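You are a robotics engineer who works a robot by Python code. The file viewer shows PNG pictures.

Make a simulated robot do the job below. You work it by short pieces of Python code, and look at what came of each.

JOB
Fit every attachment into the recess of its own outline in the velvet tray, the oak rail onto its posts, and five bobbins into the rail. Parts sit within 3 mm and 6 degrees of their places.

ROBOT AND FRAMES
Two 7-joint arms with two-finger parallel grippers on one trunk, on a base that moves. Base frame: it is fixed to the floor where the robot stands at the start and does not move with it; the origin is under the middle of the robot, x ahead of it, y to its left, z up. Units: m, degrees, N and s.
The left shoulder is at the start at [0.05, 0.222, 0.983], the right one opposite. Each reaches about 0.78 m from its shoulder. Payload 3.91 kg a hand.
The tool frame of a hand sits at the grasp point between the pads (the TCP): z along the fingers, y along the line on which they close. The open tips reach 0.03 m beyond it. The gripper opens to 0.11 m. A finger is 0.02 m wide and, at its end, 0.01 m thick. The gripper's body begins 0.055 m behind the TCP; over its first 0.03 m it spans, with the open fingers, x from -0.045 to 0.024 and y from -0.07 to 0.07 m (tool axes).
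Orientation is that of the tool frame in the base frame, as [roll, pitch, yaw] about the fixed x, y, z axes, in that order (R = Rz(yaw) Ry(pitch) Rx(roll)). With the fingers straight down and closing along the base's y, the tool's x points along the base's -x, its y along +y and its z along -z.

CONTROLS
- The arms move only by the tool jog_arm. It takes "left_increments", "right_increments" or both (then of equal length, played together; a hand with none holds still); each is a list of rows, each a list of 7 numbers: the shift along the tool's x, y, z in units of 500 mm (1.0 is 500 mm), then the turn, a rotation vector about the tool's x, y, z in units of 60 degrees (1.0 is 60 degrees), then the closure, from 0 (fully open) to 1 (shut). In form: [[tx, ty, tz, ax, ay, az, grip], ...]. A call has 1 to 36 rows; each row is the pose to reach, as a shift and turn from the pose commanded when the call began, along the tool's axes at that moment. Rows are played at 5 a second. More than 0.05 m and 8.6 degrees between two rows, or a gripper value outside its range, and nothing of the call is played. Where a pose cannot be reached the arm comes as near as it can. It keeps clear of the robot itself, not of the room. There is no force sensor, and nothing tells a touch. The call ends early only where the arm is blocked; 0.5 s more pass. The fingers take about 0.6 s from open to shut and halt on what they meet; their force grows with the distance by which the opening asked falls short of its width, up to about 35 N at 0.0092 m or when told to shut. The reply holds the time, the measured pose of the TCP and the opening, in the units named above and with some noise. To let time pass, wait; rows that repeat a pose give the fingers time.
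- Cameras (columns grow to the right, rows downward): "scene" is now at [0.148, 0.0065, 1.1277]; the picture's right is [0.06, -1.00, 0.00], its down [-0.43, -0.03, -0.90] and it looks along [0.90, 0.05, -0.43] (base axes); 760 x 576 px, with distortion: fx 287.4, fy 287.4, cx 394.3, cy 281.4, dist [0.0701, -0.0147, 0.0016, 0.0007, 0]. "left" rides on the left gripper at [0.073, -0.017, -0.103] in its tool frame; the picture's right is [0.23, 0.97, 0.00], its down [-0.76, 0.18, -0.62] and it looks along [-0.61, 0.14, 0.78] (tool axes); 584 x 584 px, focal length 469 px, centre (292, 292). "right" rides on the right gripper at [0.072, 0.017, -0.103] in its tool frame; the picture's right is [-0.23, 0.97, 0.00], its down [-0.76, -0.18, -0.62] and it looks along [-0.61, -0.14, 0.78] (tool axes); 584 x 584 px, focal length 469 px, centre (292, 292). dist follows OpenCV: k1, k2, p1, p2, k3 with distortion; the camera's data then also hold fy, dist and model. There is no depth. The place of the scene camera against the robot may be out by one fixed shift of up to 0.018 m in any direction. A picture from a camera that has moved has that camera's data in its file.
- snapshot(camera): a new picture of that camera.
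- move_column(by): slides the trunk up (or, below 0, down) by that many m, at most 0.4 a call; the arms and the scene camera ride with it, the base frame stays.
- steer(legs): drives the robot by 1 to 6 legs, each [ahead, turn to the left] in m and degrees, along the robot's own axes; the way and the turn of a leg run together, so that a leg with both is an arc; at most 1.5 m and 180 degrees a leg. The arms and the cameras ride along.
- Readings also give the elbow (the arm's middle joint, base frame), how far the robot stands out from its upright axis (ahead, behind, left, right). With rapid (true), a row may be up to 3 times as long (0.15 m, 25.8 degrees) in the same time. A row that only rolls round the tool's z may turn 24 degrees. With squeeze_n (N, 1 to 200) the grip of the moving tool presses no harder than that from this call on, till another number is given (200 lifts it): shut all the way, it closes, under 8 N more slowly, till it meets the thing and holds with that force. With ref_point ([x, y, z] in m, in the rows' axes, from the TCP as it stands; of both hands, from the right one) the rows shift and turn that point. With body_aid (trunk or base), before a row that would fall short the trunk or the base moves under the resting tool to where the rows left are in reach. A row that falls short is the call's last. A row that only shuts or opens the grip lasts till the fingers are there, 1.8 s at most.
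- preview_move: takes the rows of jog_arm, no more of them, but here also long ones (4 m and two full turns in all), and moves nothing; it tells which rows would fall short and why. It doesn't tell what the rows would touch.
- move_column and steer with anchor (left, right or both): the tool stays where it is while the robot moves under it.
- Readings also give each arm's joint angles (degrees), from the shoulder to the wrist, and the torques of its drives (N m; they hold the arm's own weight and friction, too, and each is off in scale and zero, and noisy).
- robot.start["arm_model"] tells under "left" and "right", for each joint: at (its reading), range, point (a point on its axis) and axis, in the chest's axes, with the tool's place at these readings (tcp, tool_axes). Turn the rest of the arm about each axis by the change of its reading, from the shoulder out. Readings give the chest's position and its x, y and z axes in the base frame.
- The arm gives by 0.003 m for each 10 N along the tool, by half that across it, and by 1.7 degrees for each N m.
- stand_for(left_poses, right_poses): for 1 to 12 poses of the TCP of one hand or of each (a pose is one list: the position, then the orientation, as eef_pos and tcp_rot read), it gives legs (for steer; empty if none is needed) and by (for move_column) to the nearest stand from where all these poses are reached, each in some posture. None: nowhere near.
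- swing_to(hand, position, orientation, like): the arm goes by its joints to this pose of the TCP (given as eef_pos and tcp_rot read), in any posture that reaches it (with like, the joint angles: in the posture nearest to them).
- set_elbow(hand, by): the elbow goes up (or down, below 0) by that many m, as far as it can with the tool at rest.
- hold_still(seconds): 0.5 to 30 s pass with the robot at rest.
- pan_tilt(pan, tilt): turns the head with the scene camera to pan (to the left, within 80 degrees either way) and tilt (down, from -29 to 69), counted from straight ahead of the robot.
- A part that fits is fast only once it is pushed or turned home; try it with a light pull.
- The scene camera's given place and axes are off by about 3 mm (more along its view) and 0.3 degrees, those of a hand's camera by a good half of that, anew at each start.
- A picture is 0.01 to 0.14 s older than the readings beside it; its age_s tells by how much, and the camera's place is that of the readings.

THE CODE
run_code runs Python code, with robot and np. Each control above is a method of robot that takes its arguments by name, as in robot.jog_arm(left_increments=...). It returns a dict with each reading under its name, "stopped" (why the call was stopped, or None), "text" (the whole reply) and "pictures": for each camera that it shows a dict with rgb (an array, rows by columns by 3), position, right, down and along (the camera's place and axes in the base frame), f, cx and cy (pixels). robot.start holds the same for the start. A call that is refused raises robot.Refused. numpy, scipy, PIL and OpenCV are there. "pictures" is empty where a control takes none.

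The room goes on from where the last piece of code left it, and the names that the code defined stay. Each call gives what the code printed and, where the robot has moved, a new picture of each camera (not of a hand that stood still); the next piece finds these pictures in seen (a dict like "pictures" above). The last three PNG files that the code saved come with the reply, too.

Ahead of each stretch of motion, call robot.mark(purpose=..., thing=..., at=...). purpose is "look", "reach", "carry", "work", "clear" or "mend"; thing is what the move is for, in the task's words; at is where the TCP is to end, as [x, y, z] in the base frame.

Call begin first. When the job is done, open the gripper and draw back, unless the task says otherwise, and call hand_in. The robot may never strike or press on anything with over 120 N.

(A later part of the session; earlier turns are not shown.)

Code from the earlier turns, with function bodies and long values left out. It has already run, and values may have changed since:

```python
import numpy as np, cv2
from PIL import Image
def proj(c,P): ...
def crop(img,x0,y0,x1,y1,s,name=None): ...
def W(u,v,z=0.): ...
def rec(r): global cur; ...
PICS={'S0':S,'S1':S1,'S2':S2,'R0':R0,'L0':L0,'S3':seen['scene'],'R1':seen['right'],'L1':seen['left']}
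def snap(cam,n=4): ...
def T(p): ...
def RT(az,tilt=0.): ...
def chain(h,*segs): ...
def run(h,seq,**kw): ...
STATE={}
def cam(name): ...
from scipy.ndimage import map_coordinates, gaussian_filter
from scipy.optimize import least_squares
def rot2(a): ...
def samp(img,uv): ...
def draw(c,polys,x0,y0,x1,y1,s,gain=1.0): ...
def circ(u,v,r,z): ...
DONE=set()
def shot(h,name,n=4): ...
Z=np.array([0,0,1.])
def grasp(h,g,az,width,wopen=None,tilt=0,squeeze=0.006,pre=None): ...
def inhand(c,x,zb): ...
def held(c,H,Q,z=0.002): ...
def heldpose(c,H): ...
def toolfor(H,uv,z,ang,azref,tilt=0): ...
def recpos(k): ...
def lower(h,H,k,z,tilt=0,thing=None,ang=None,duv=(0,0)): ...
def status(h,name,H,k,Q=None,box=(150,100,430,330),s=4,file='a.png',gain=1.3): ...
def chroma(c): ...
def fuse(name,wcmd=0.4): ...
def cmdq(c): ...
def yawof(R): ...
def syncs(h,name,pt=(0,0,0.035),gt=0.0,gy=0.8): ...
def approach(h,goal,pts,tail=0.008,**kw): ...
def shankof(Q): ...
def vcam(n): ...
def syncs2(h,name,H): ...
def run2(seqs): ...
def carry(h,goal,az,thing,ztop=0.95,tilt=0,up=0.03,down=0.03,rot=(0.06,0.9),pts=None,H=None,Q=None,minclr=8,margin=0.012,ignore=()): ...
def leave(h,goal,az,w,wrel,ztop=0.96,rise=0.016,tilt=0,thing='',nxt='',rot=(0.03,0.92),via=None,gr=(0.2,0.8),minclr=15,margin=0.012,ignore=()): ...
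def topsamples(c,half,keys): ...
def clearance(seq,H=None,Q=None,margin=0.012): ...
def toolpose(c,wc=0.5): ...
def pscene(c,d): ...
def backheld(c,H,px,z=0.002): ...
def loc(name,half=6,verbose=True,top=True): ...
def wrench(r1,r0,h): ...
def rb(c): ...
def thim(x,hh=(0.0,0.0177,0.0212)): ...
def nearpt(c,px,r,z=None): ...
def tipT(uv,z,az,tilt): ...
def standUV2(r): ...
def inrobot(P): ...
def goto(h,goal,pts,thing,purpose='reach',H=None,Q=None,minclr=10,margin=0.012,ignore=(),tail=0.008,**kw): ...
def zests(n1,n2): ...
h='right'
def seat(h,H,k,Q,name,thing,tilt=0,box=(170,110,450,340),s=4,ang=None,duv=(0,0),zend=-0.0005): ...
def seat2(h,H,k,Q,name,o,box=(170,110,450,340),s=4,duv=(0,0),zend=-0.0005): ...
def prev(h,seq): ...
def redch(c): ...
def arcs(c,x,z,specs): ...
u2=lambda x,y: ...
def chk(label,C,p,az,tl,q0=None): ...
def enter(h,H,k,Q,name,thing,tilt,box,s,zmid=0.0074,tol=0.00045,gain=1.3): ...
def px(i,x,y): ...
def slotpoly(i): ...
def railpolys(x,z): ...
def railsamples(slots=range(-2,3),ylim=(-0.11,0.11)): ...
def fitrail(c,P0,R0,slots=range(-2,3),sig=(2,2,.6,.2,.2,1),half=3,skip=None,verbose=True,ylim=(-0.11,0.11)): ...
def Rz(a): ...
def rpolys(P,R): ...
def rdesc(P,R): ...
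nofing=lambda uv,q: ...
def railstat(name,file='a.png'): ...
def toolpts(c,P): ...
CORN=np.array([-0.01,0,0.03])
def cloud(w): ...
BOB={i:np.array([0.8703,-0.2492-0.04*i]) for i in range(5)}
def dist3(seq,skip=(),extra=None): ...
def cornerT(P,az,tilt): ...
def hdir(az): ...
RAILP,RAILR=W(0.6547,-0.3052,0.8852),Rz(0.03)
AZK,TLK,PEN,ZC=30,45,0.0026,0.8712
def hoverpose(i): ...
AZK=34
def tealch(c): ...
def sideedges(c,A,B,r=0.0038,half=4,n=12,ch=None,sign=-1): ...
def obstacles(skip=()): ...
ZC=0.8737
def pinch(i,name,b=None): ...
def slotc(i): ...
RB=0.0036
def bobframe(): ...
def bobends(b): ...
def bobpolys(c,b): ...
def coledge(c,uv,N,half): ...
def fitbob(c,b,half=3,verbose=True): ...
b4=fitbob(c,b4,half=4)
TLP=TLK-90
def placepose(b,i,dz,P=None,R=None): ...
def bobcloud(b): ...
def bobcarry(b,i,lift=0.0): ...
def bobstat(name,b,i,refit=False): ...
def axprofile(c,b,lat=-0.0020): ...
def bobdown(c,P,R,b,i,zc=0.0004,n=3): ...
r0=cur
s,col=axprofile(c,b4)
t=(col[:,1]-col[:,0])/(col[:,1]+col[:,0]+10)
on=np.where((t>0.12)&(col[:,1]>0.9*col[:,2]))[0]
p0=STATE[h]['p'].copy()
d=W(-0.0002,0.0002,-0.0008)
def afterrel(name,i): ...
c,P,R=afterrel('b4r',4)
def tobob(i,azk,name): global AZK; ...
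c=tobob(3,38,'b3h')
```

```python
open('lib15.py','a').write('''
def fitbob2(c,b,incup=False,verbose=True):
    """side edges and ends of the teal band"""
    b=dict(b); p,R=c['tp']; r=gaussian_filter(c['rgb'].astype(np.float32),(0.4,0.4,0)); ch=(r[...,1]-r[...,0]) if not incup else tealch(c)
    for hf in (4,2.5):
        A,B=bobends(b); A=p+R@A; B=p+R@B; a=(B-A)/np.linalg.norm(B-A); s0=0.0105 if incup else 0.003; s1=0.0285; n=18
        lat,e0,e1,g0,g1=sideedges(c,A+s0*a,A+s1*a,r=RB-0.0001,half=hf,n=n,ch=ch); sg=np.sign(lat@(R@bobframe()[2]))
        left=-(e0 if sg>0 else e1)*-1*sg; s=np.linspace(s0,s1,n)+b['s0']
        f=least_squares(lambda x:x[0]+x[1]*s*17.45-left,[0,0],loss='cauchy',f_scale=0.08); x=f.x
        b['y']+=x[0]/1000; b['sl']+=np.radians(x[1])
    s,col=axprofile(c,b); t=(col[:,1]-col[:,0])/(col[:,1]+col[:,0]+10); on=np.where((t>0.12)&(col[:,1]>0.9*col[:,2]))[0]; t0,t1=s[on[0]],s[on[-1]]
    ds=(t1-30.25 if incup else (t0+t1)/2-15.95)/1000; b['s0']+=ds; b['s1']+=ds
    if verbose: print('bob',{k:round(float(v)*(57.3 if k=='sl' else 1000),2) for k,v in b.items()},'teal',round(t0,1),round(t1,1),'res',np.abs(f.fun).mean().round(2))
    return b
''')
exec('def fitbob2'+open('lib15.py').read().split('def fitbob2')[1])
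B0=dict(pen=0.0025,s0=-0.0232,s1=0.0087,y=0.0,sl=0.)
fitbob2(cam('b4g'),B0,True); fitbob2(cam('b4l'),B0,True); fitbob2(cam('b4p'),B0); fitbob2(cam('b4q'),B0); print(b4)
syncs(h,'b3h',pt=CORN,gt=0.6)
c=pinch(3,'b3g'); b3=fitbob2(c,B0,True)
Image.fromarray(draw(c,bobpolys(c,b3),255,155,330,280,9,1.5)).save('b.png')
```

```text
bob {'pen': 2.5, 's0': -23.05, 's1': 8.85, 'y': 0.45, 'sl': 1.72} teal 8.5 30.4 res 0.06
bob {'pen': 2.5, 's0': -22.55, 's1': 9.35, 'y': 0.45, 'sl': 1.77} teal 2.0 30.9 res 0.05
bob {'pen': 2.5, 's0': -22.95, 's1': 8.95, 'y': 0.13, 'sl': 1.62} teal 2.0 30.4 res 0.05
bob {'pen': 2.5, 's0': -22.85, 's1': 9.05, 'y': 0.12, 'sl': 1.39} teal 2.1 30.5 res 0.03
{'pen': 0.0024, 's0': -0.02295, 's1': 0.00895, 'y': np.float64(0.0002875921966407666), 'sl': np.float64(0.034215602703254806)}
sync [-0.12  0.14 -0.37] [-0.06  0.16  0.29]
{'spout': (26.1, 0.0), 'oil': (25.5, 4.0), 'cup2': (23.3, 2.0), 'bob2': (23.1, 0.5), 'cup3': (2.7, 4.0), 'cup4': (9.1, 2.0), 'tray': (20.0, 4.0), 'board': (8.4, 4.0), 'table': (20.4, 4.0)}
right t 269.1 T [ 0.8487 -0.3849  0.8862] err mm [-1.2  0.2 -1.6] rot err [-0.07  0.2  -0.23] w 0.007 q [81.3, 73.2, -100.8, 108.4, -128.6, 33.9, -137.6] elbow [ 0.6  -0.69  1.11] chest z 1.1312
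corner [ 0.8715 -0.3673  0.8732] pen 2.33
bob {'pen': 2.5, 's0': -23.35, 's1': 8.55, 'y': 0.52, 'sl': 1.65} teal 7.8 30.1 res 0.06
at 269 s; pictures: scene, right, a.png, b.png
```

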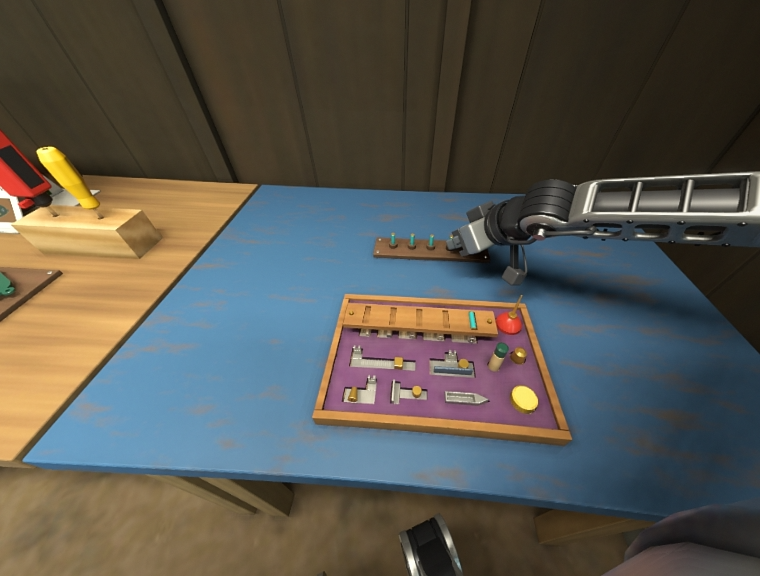

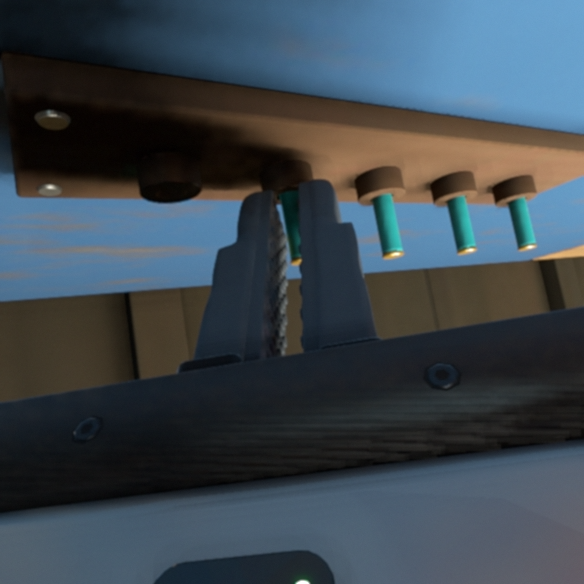

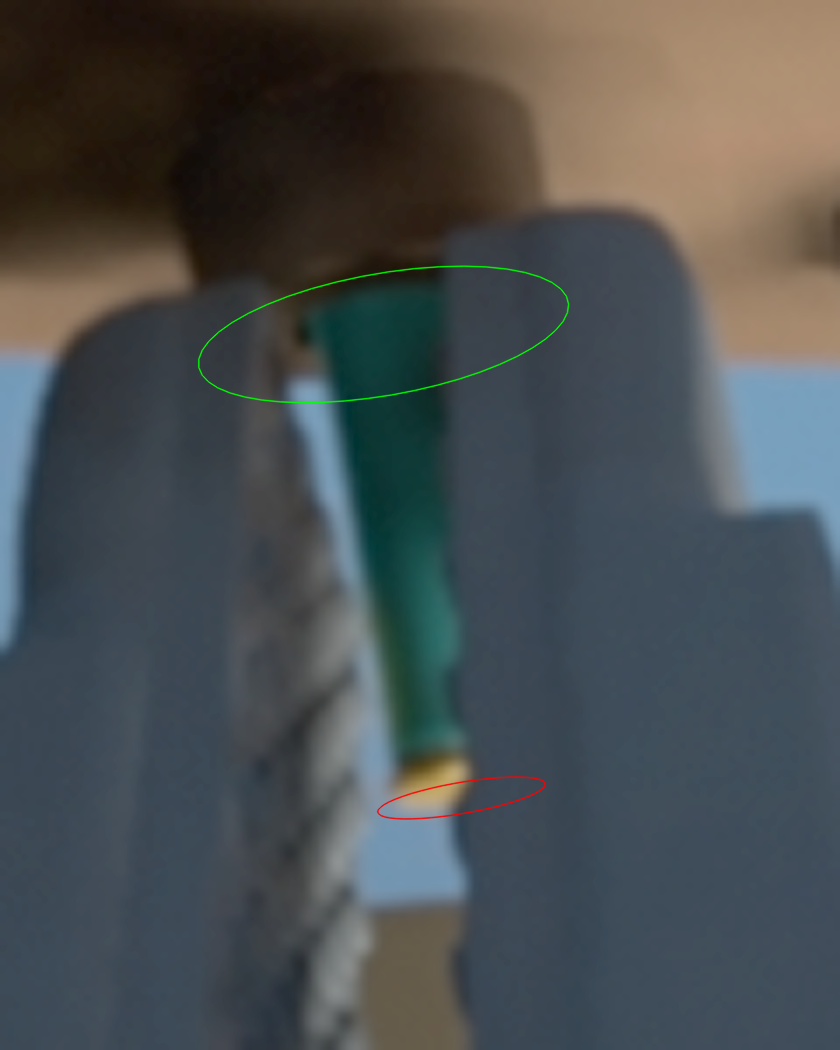

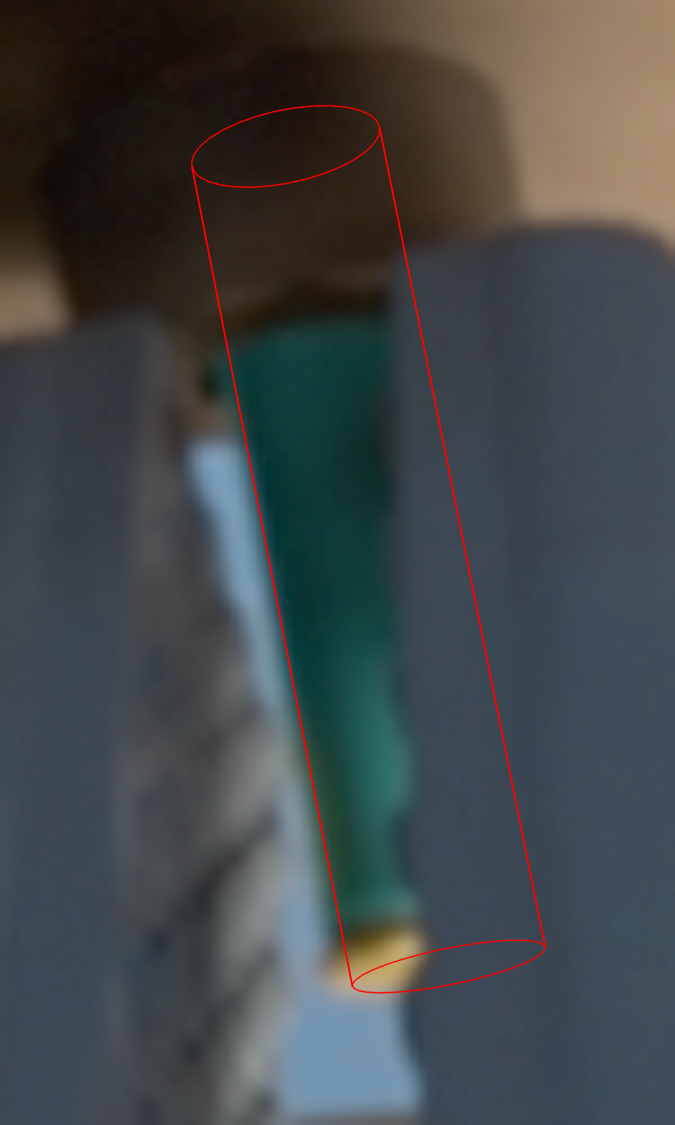

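```python
def bobstat2(name,b,i,refit=True):
    shot(h,name); fuse(name,0.5); c=cam(name)
    skip=lambda uv,q:((uv[:,0]>205)&(uv[:,0]<365)&(uv[:,1]>150))|np.array([any(abs(y-(0.08-0.04*j))<0.008 for j in range(5) if j==i or 'bob%d'%j in DONE) for y in q[:,1]])
    P,R=fitrail(c,RAILP,RAILR,sig=(1.2,1.2,.8,.2,.2,.3),half=5,skip=skip)
    bn=fitbob2(c,b)
    if refit: b.update(bn); b['y']+=0.0002
    pt,Rt=c['tp']; A,B=[R.T@(pt+Rt@x-P)-[0,0.08-0.04*i,0] for x in bobends(b)]
    print('middle in slot frame',(500*(A+B)).round(2),'yaw',np.degrees((B-A)[1]/0.032).round(2),'pitch',np.degrees((B-A)[2]/0.032).round(2),'corner above rail',round(1000*(R.T@(pt+Rt@CORN-P))[2],2))
    Image.fromarray(draw(c,rpolys(P,R)+bobpolys(c,b),240,150,345,290,7,1.1)).save('a.png')
    return c,P,R,(A+B)/2
b3['y']-=0.00025; b3['sl']*=0.75; b3['pen']=0.0024
if bobcarry(b3,3,lift=1):
    c,P,R,off=bobstat2('b3p',b3,3)
```

```text
22 {'spout': (30.7, 0.2), 'bob2': (33.7, 0.0), 'cup3': (21.1, 0.0), 'cup4': (34.9, 0.0), 'rail': (3.5, 18.0), 'tray': (15.7, 18.0), 'board': (29.1, 0.0)} every row is in reach
right t 273.6 T [ 0.6757 -0.3459  0.9177] err mm [-0.5 -0.1 -0.5] rot err [-0.29 -0.19 -0.11] w 0.007 q [85.4, 48.7, -97.5, 87.0, -52.5, 99.8, -116.3] elbow [ 0.66 -0.59  1.11] chest z 1.1285
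rail [-0.26 -0.38 -0.42 -0.08  0.03  0.17  0.14 -0.1  -0.11] {0: (50, 0.01), 1: (46, 0.04), 2: (24, 0.07), 3: (24, 0.18), 4: (8, 0.06), 5: (8, 0.07)} sd [0.08 0.08 0.26 0.13 0.19 0.04]
bob {'pen': 2.4, 's0': -23.45, 's1': 8.45, 'y': -0.1, 'sl': 0.64} teal 1.5 30.2 res 0.04
middle in slot frame [-0.42  0.32  7.64] yaw -0.87 pitch 0.13 corner above rail 5.26
at 274 s; pictures: scene, right, a.png
```

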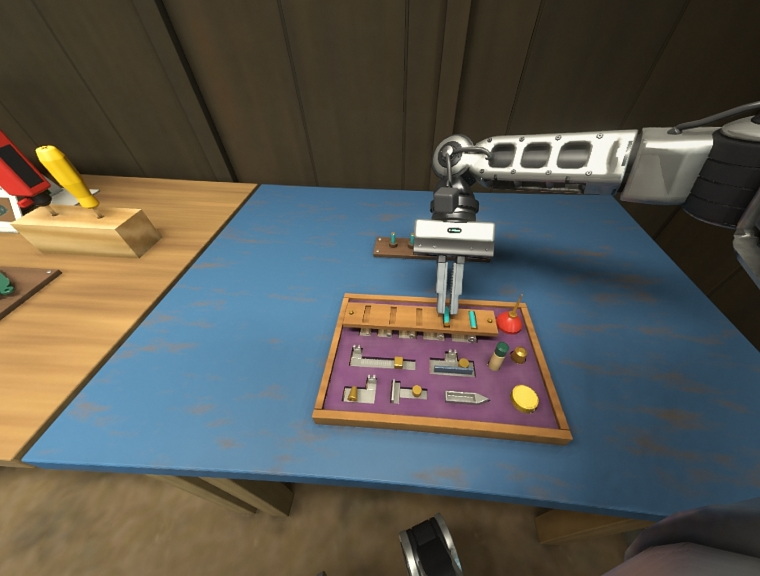

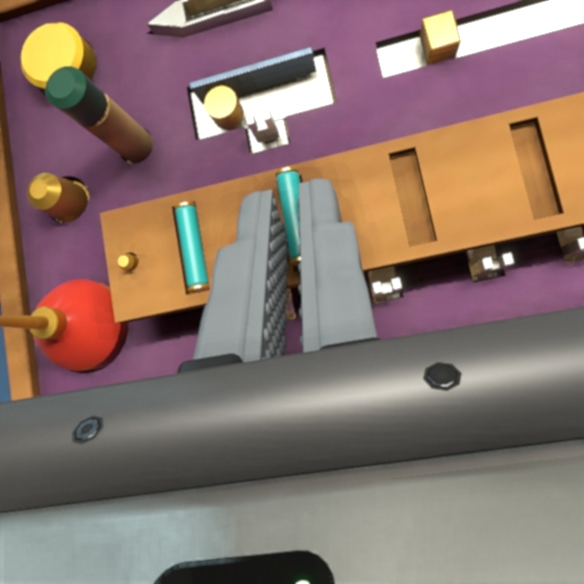

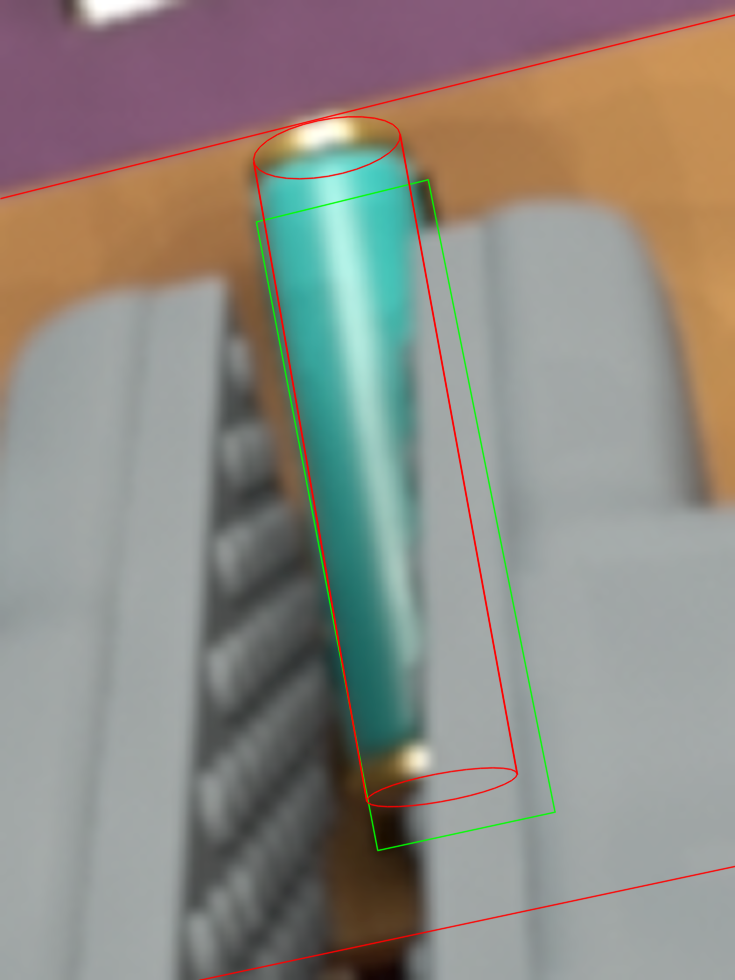

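```python
def bobset(c,P,R,b,i,name):
    r0=cur; bobdown(c,P,R,b,i,zc=0.0)
    c,P,R,off=bobstat2(name+'q',b,i,refit=False); print(wrench(cur,r0,h))
    if abs(off[0])>0.00055 or abs(off[1])>0.0008 or off[2]>0.0034: print('HOLD'); return c,P,R,False
    robot.mark(purpose="clear",thing="bobbin",at=STATE[h]['p'].tolist())
    run(h,chain(h,[dict(w=0.013)]))
    c,P,R=afterrel(name+'r',i); return c,P,R,True
c,P,R,ok=bobset(c,P,R,b3,3,'b3')
```

```text
move [ 0.42  0.   -5.26] turn 0.87
right t 274.4 T [ 0.6764 -0.3434  0.9134] err mm [-0.3  2.4  0.5] rot err [-0.21 -0.1   0.05] w 0.007 q [84.9, 48.0, -97.7, 86.1, -53.1, 100.0, -117.5] elbow [ 0.67 -0.58  1.11] chest z 1.1286
rail [-0.27 -0.17 -0.43 -0.07  0.1   0.21  0.19 -0.12 -0.16] {0: (56, 0.01), 1: (44, 0.04), 2: (24, 0.08), 3: (24, 0.17), 4: (8, 0.04), 5: (8, 0.15)} sd [0.08 0.07 0.25 0.13 0.19 0.04]
bob {'pen': 2.4, 's0': -23.45, 's1': 8.45, 'y': -0.17, 'sl': 0.43} teal 1.6 30.3 res 0.05
middle in slot frame [0.46 0.56 2.48] yaw 0.16 pitch 0.17 corner above rail 0.1
(array([-0.85, -0.82, -0.31,  0.05, -0.18, -0.02,  0.01]), array([-1.1, -2.2,  2. ]), array([ 0.346, -0.253, -0.333]))
right t 275.1 T [ 0.6767 -0.3434  0.9133] err mm [0.  2.3 0.4] rot err [-0.21  0.    0.05] w 0.0133 q [84.8, 48.0, -97.6, 86.0, -53.1, 100.0, -117.6] elbow [ 0.67 -0.58  1.11] chest z 1.1286
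rail [-0.13  0.35  0.16 -0.07  0.14  0.22  0.3  -0.11 -0.22] {0: (53, 0.01), 1: (42, 0.17), 2: (24, 0.18), 3: (24, 0.32), 4: (8, 0.06), 5: (8, 0.13)} sd [0.09 0.08 0.3  0.13 0.2  0.05]
at 275 s; pictures: scene, right, a.png
```

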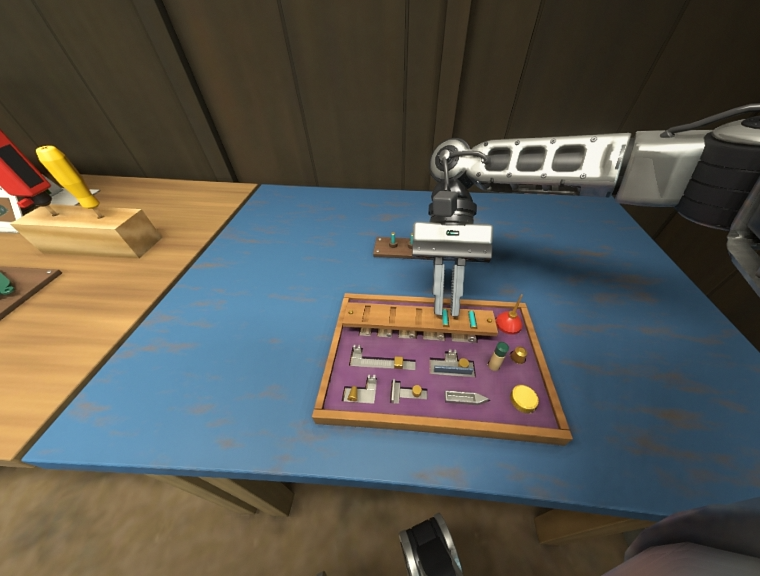

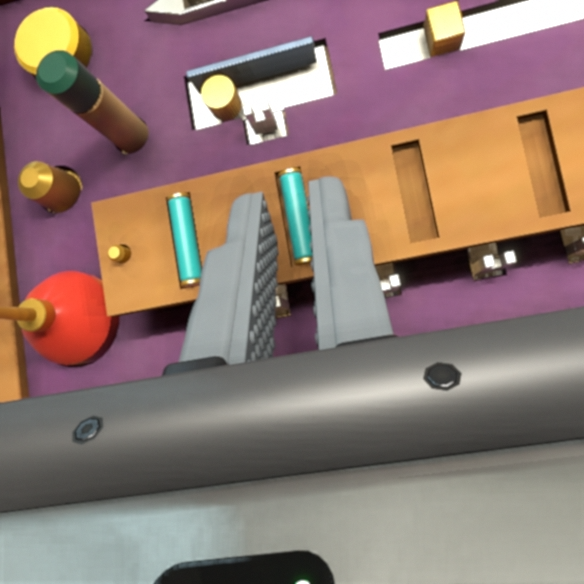

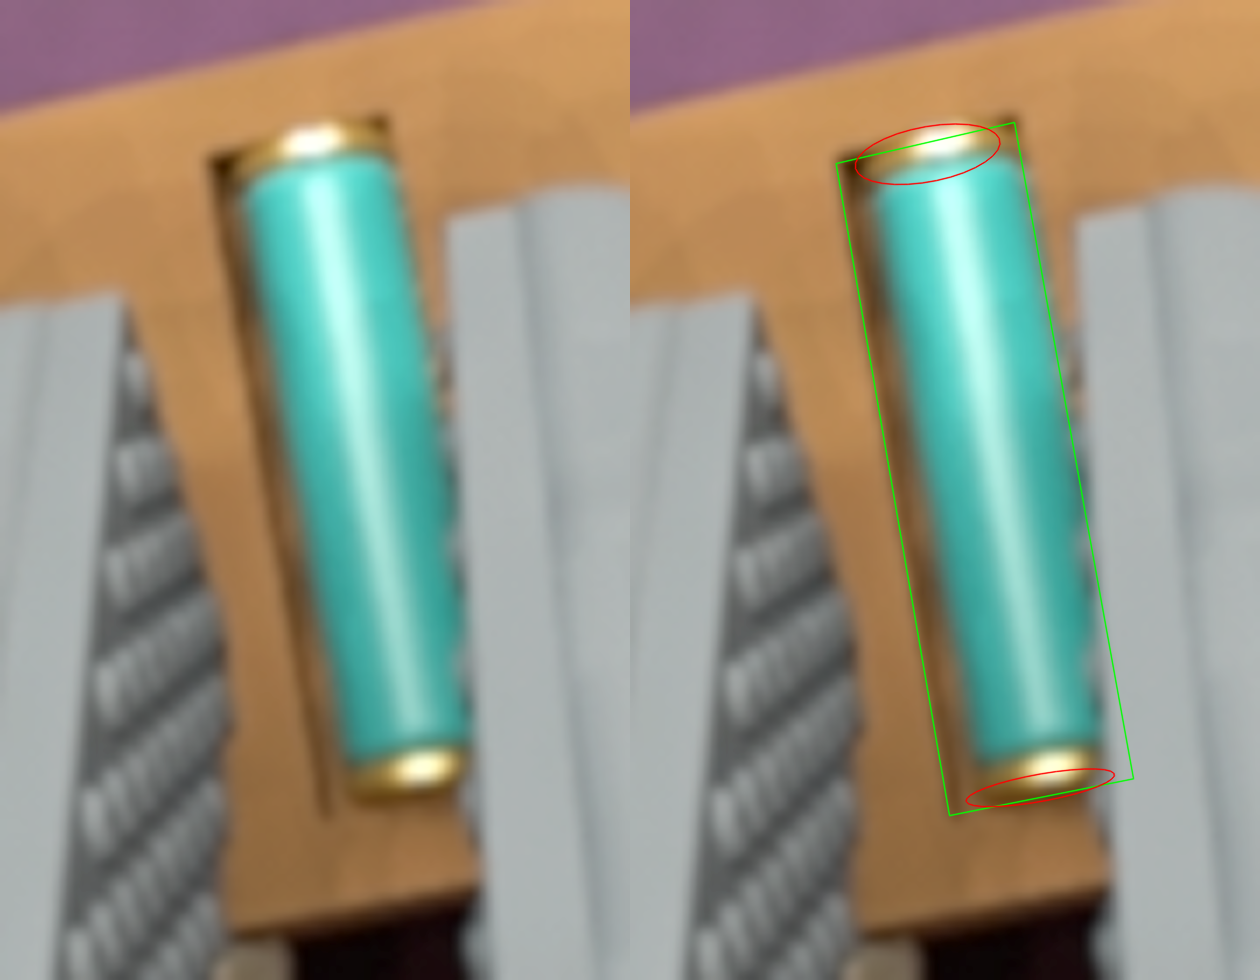

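```python
sc=snap('scene',10); Image.fromarray(crop(sc['rgb'],425,300,495,340,20)).save('b.png')
def lying(c,P,R,i,zc=-0.0003):
    """teal band of a bobbin that lies in slot i: ends along the top line, and width at both ends"""
    y=0.08-0.04*i; x=np.arange(-0.02,0.02,0.00005); r=gaussian_filter(c['rgb'].astype(np.float32),(0.4,0.4,0)); ch=r[...,1]-r[...,0]; out=[]
    for xs in (-0.011,0.011):
        A=P+R@np.array([xs-0.002,y,zc]); B=P+R@np.array([xs+0.002,y,zc]); lat,e0,e1,_,_=sideedges(c,A,B,r=RB,half=5,n=6,ch=ch); sg=np.sign(lat@R[:,1])
        out.append((round(sg*np.median(e0+e1)/2,2),round(7.2+np.median(e1-e0),2)))
    yc=(out[0][0]+out[1][0])/2000; ends=[]
    for dy in (-0.0016,-0.0008,0,0.0008,0.0016):
        pr=samp(c['rgb'],proj(c,P+np.c_[x,np.full(len(x),y+yc+dy),np.full(len(x),zc+np.sqrt(RB**2-dy**2))]@R.T)); t=pr[:,1]-pr[:,0]; on=np.where(t>8)[0]; ends.append((x[on[0]],x[on[-1]]))
    e=1000*np.median(ends,0); print('bobbin',i,'teal ends',e.round(2),'length',round(e[1]-e[0],2),'(side offset, width) at the ends',out)
def railin(name,i,half=5):
    c=cam(name); skip=lambda uv,q:((uv[:,0]>195)&(uv[:,0]<375)&(uv[:,1]>150))|np.array([any(abs(y-(0.08-0.04*j))<0.008 for j in range(i,5)) for y in q[:,1]])
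    return (c,)+fitrail(c,RAILP,RAILR,sig=(1.2,1.2,.8,.2,.2,.3),half=half,skip=skip,verbose=False)
lying(*railin('b4r',4),4)
for n in ('b3p','b3q','b3r'): lying(*railin(n,3),4)
lying(*railin('b3r',3),3)
```

```text
bobbin 4 teal ends [-15.   14.5] length 29.5 (side offset, width) at the ends [(np.float64(0.75), np.float64(7.25)), (np.float64(-0.05), np.float64(5.51))]
bobbin 4 teal ends [-15.    14.55] length 29.55 (side offset, width) at the ends [(np.float64(0.34), np.float64(7.31)), (np.float64(0.36), np.float64(7.34))]
bobbin 4 teal ends [-15.1   14.65] length 29.75 (side offset, width) at the ends [(np.float64(0.31), np.float64(7.3)), (np.float64(0.42), np.float64(7.3))]
bobbin 4 teal ends [-15.05  14.8 ] length 29.85 (side offset, width) at the ends [(np.float64(0.09), np.float64(7.54)), (np.float64(0.28), np.float64(7.26))]
bobbin 3 teal ends [-14.6   15.15] length 29.75 (side offset, width) at the ends [(np.float64(0.85), np.float64(7.28)), (np.float64(0.28), np.float64(5.86))]
at 275 s; pictures: b.png
```

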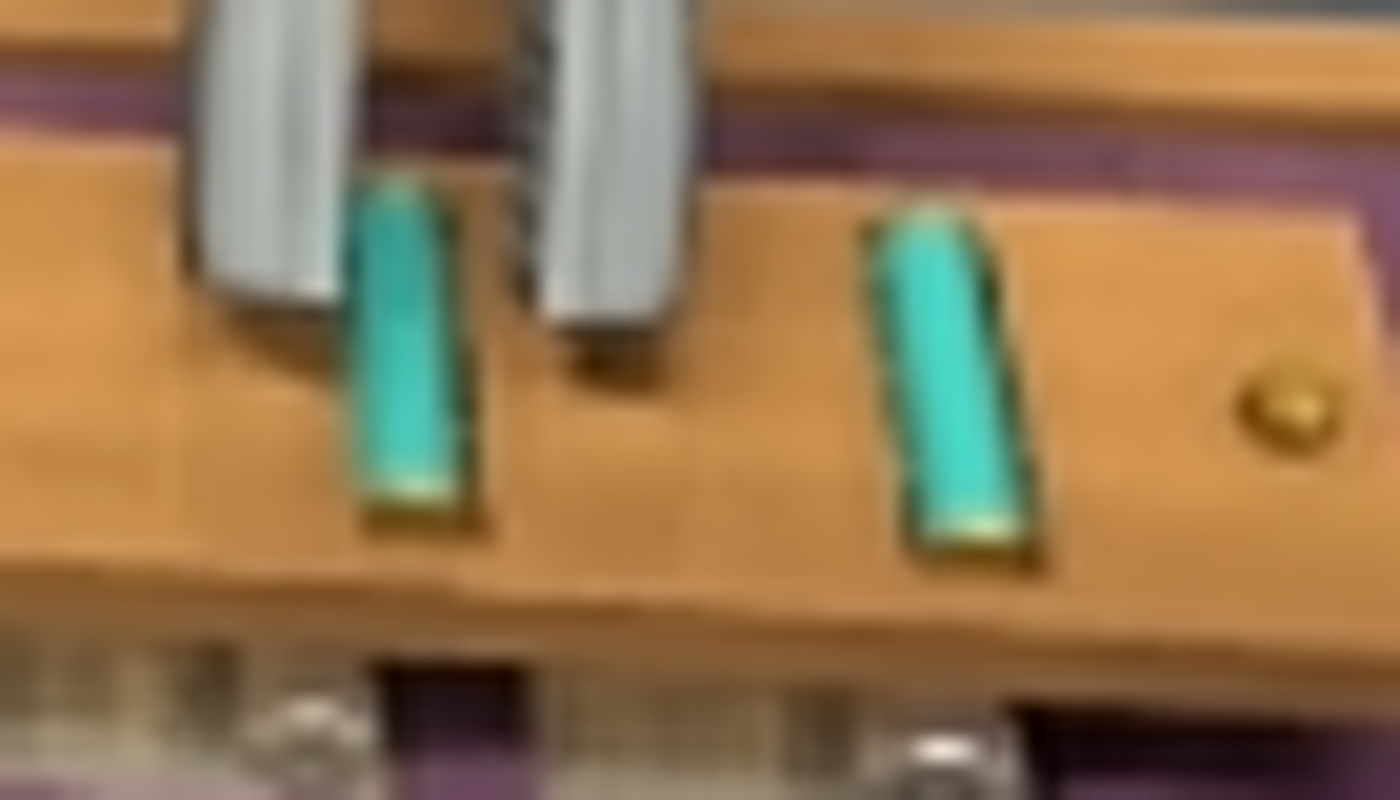

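```python
DONE.add('bob3')
c=tobob(2,36,'b2h')
```

```text
20 {'bob1': (27.0, 19.0), 'cup2': (23.2, 19.0), 'bob2': (12.0, 19.0), 'cup3': (21.1, 19.0), 'rail': (4.4, 0.0), 'tray': (16.6, 0.0), 'board': (28.4, 19.0)} every row is in reach
right t 279.3 T [ 0.846  -0.3466  0.9083] err mm [0.4 0.4 0.5] rot err [ 0.11  0.08 -0.16] w 0.0244 q [82.2, 67.9, -98.4, 110.1, -132.4, 41.3, -129.3] elbow [ 0.61 -0.68  1.11] chest z 1.1323
2 lat dir [-0.5   0.87  0.  ] centre off 0.25 slope deg -0.01 dia 6.63
1 lat dir [-0.65  0.76  0.  ] centre off 0.35 slope deg -0.04 dia 6.71
0 lat dir [-0.76  0.65  0.  ] centre off 0.37 slope deg -0.15 dia 6.7
at 279 s; pictures: scene, right, a.png, b.png
```

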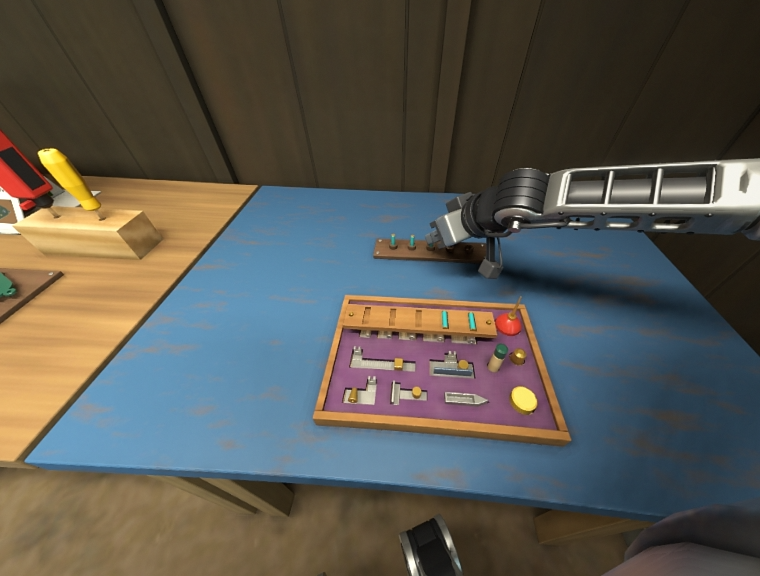

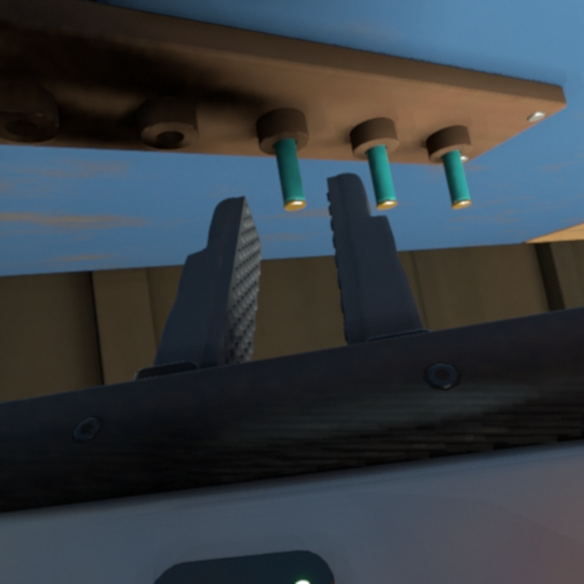

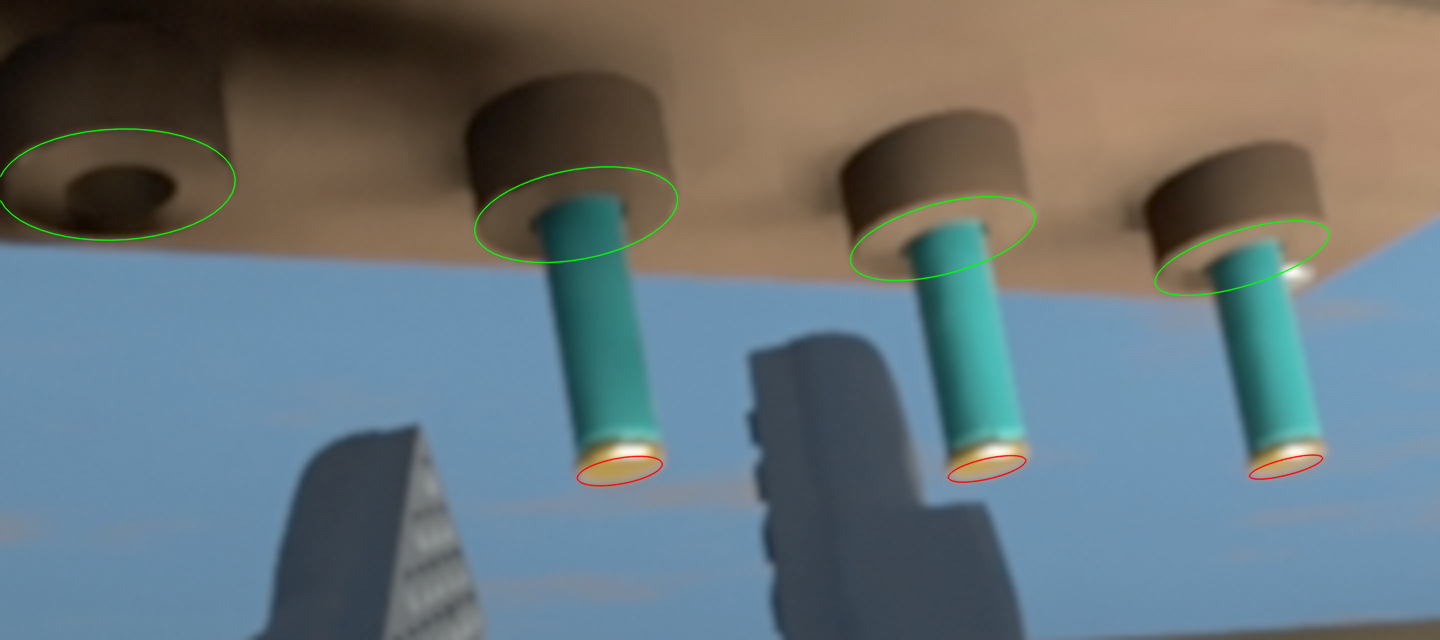

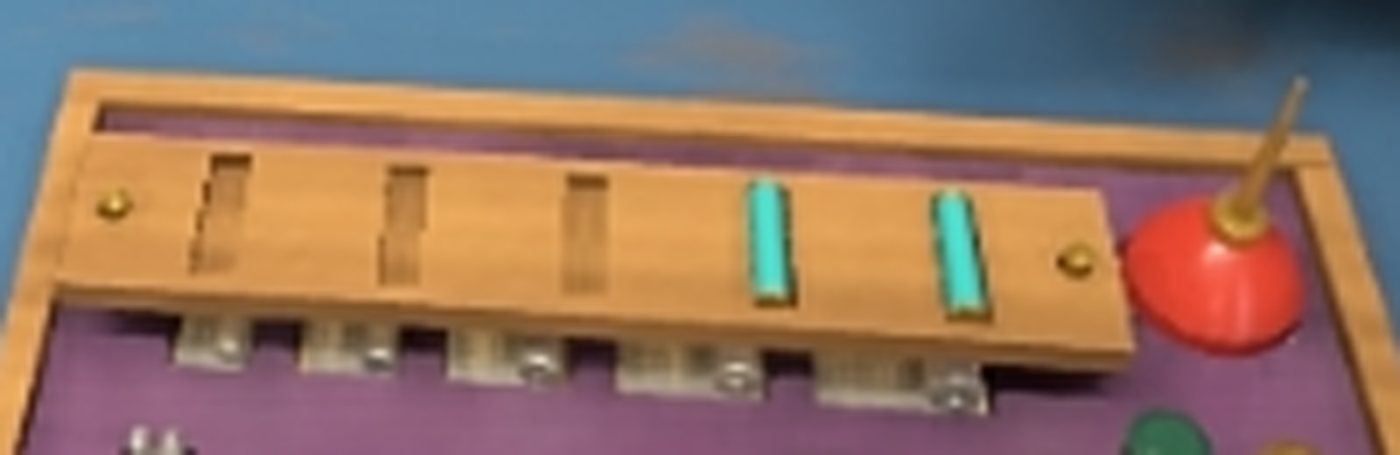

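```python
def takebob(i):
    syncs(h,'b%dh'%i,pt=CORN,gt=0.6)
    c=pinch(i,'b%dg'%i); b=fitbob2(c,B0,True); Image.open('a.png').save('b.png')
    w=cur['right_width']
    if not(0.0058<w<0.0078 and abs(b['s1']-0.0087)<0.0015 and abs(b['sl'])<0.07): print('CHECK'); return b,None
    b['y']-=0.0003; b['sl']-=np.radians(0.8); b['pen']=0.0024
    if not bobcarry(b,i,lift=1): return b,None
    return b,bobstat2('b%dp'%i,b,i)
b2,st=takebob(2)
```

```text
sync [ 0.11 -0.02  0.47] [ 0.09  0.05 -0.18]
{'cup1': (23.0, 2.0), 'bob1': (22.7, 0.2), 'cup2': (2.7, 4.0), 'cup3': (9.3, 2.0), 'rail': (31.5, 2.0), 'tray': (19.8, 4.0), 'board': (8.4, 4.0), 'table': (20.4, 4.0)}
right t 281.5 T [ 0.8491 -0.3438  0.8869] err mm [-0.2  0.5 -0.9] rot err [ 0.17  0.12 -0.09] w 0.0068 q [79.4, 66.2, -98.6, 107.8, -135.7, 39.2, -127.2] elbow [ 0.62 -0.67  1.1 ] chest z 1.1323
corner [ 0.8721 -0.3272  0.8739] pen 2.76
bob {'pen': 2.5, 's0': -23.65, 's1': 8.25, 'y': 0.5, 'sl': 1.38} teal 8.1 29.8 res 0.11
21 {'bob1': (33.7, 0.0), 'cup2': (21.7, 0.0), 'rail': (3.5, 17.0), 'tray': (15.7, 17.0), 'board': (29.7, 0.0)} every row is in reach
right t 285.9 T [ 0.676  -0.3036  0.9183] err mm [-0.5  1.9  0.1] rot err [-0.43 -0.09  0.07] w 0.0068 q [84.1, 41.6, -95.8, 82.1, -52.4, 99.5, -114.4] elbow [ 0.67 -0.55  1.1 ] chest z 1.1309
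rail [-0.4   0.86  0.42 -0.12  0.05  0.23  0.15 -0.1  -0.12] {0: (63, 0.02), 1: (57, 0.03), 2: (24, 0.08), 3: (24, 0.19), 4: (8, 0.04), 5: (8, 0.11)} sd [0.08 0.08 0.28 0.1  0.19 0.03]
bob {'pen': 2.4, 's0': -23.65, 's1': 8.25, 'y': -0.13, 'sl': -0.29} teal 1.6 30.3 res 0.04
middle in slot frame [ 0.07 -0.41  6.67] yaw -1.06 pitch 0.07 corner above rail 4.28
at 286 s; pictures: scene, right, b.png, a.png
```

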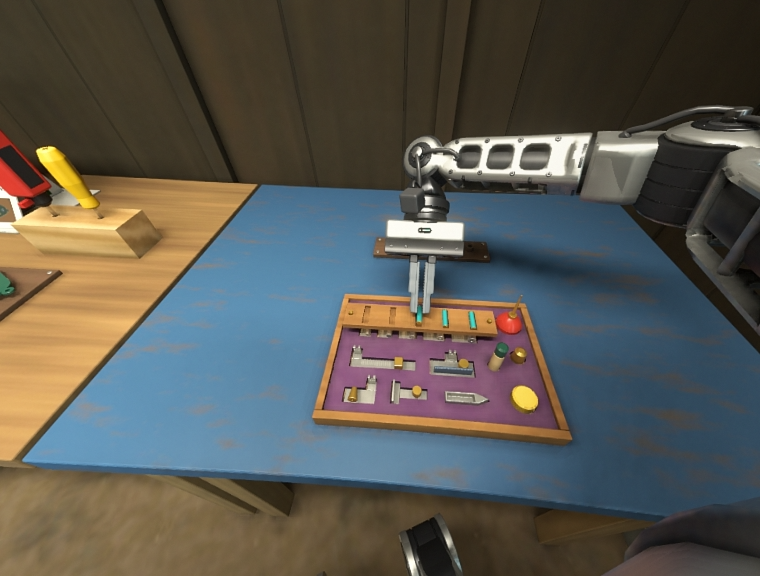

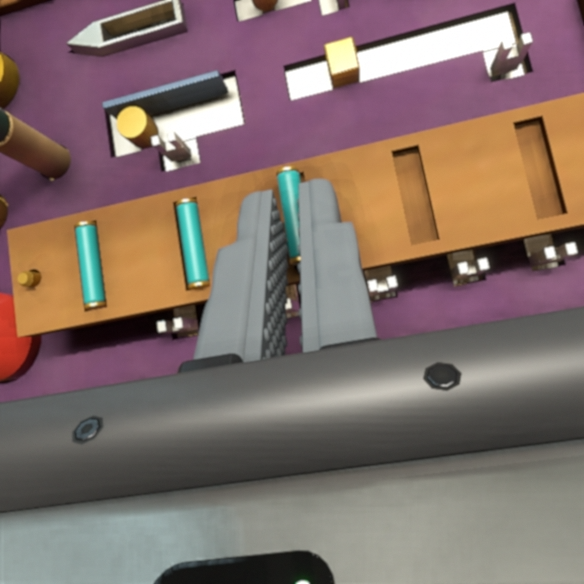

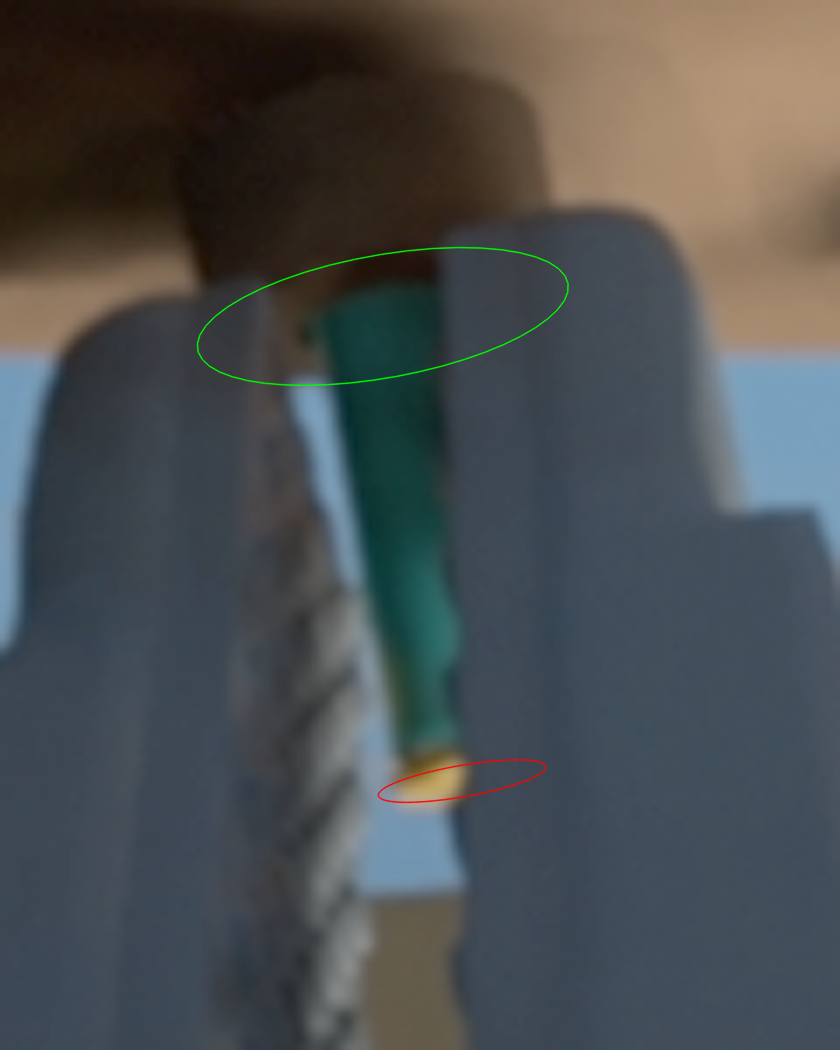

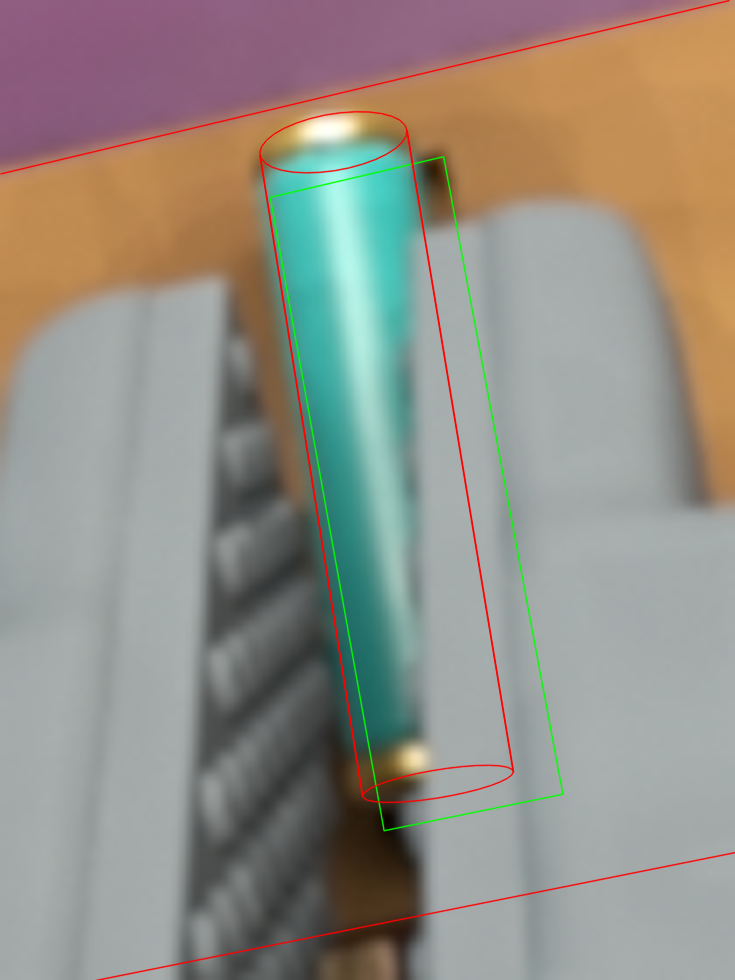

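```python
c,P,R,off=st
c,P,R,ok=bobset(c,P+R@np.array([-0.00015,-0.0001,0]),R,b2,2,'b2')
if ok: lying(c,P,R,2)
```

```text
move [-0.22  0.71 -4.28] turn 1.06
right t 286.8 T [ 0.6758 -0.3029  0.914 ] err mm [-0.5  1.9  0.1] rot err [ 0.21  0.   -0.02] w 0.0068 q [83.6, 41.1, -95.8, 81.6, -52.9, 99.5, -115.7] elbow [ 0.67 -0.55  1.1 ] chest z 1.1309
rail [-0.54  0.43  0.19 -0.07  0.06  0.23  0.15 -0.11 -0.13] {0: (66, 0.01), 1: (56, 0.03), 2: (24, 0.11), 3: (24, 0.17), 4: (8, 0.04), 5: (8, 0.04)} sd [0.08 0.07 0.27 0.1  0.19 0.03]
bob {'pen': 2.4, 's0': -23.6, 's1': 8.3, 'y': -0.12, 'sl': 0.16} teal 1.6 30.4 res 0.05
middle in slot frame [0.03 0.6  2.7 ] yaw -0.05 pitch 0.06 corner above rail 0.3
(array([-0.43, -0.12,  0.02, -0.6 , -0.07,  0.11, -0.06]), array([-3.7, -1.6,  1. ]), array([ 0.258, -0.615, -0.341]))
right t 287.3 T [ 0.6757 -0.3026  0.9141] err mm [-0.7  2.2  0.2] rot err [-0.35 -0.    0.14] w 0.0127 q [83.7, 40.8, -95.9, 81.4, -52.9, 99.8, -115.4] elbow [ 0.67 -0.55  1.1 ] chest z 1.1309
rail [-0.61  0.24  0.21 -0.09  0.06  0.34  0.15 -0.11 -0.13] {0: (63, 0.01), 1: (55, 0.04), 2: (24, 0.1), 3: (24, 0.17), 4: (8, 0.05), 5: (8, 0.13)} sd [0.08 0.07 0.27 0.1  0.19 0.03]
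bobbin 2 teal ends [-15.05  14.55] length 29.6 (side offset, width) at the ends [(np.float64(0.78), np.float64(7.2)), (np.float64(0.36), np.float64(6.3))]
at 287 s; pictures: scene, right, a.png
```

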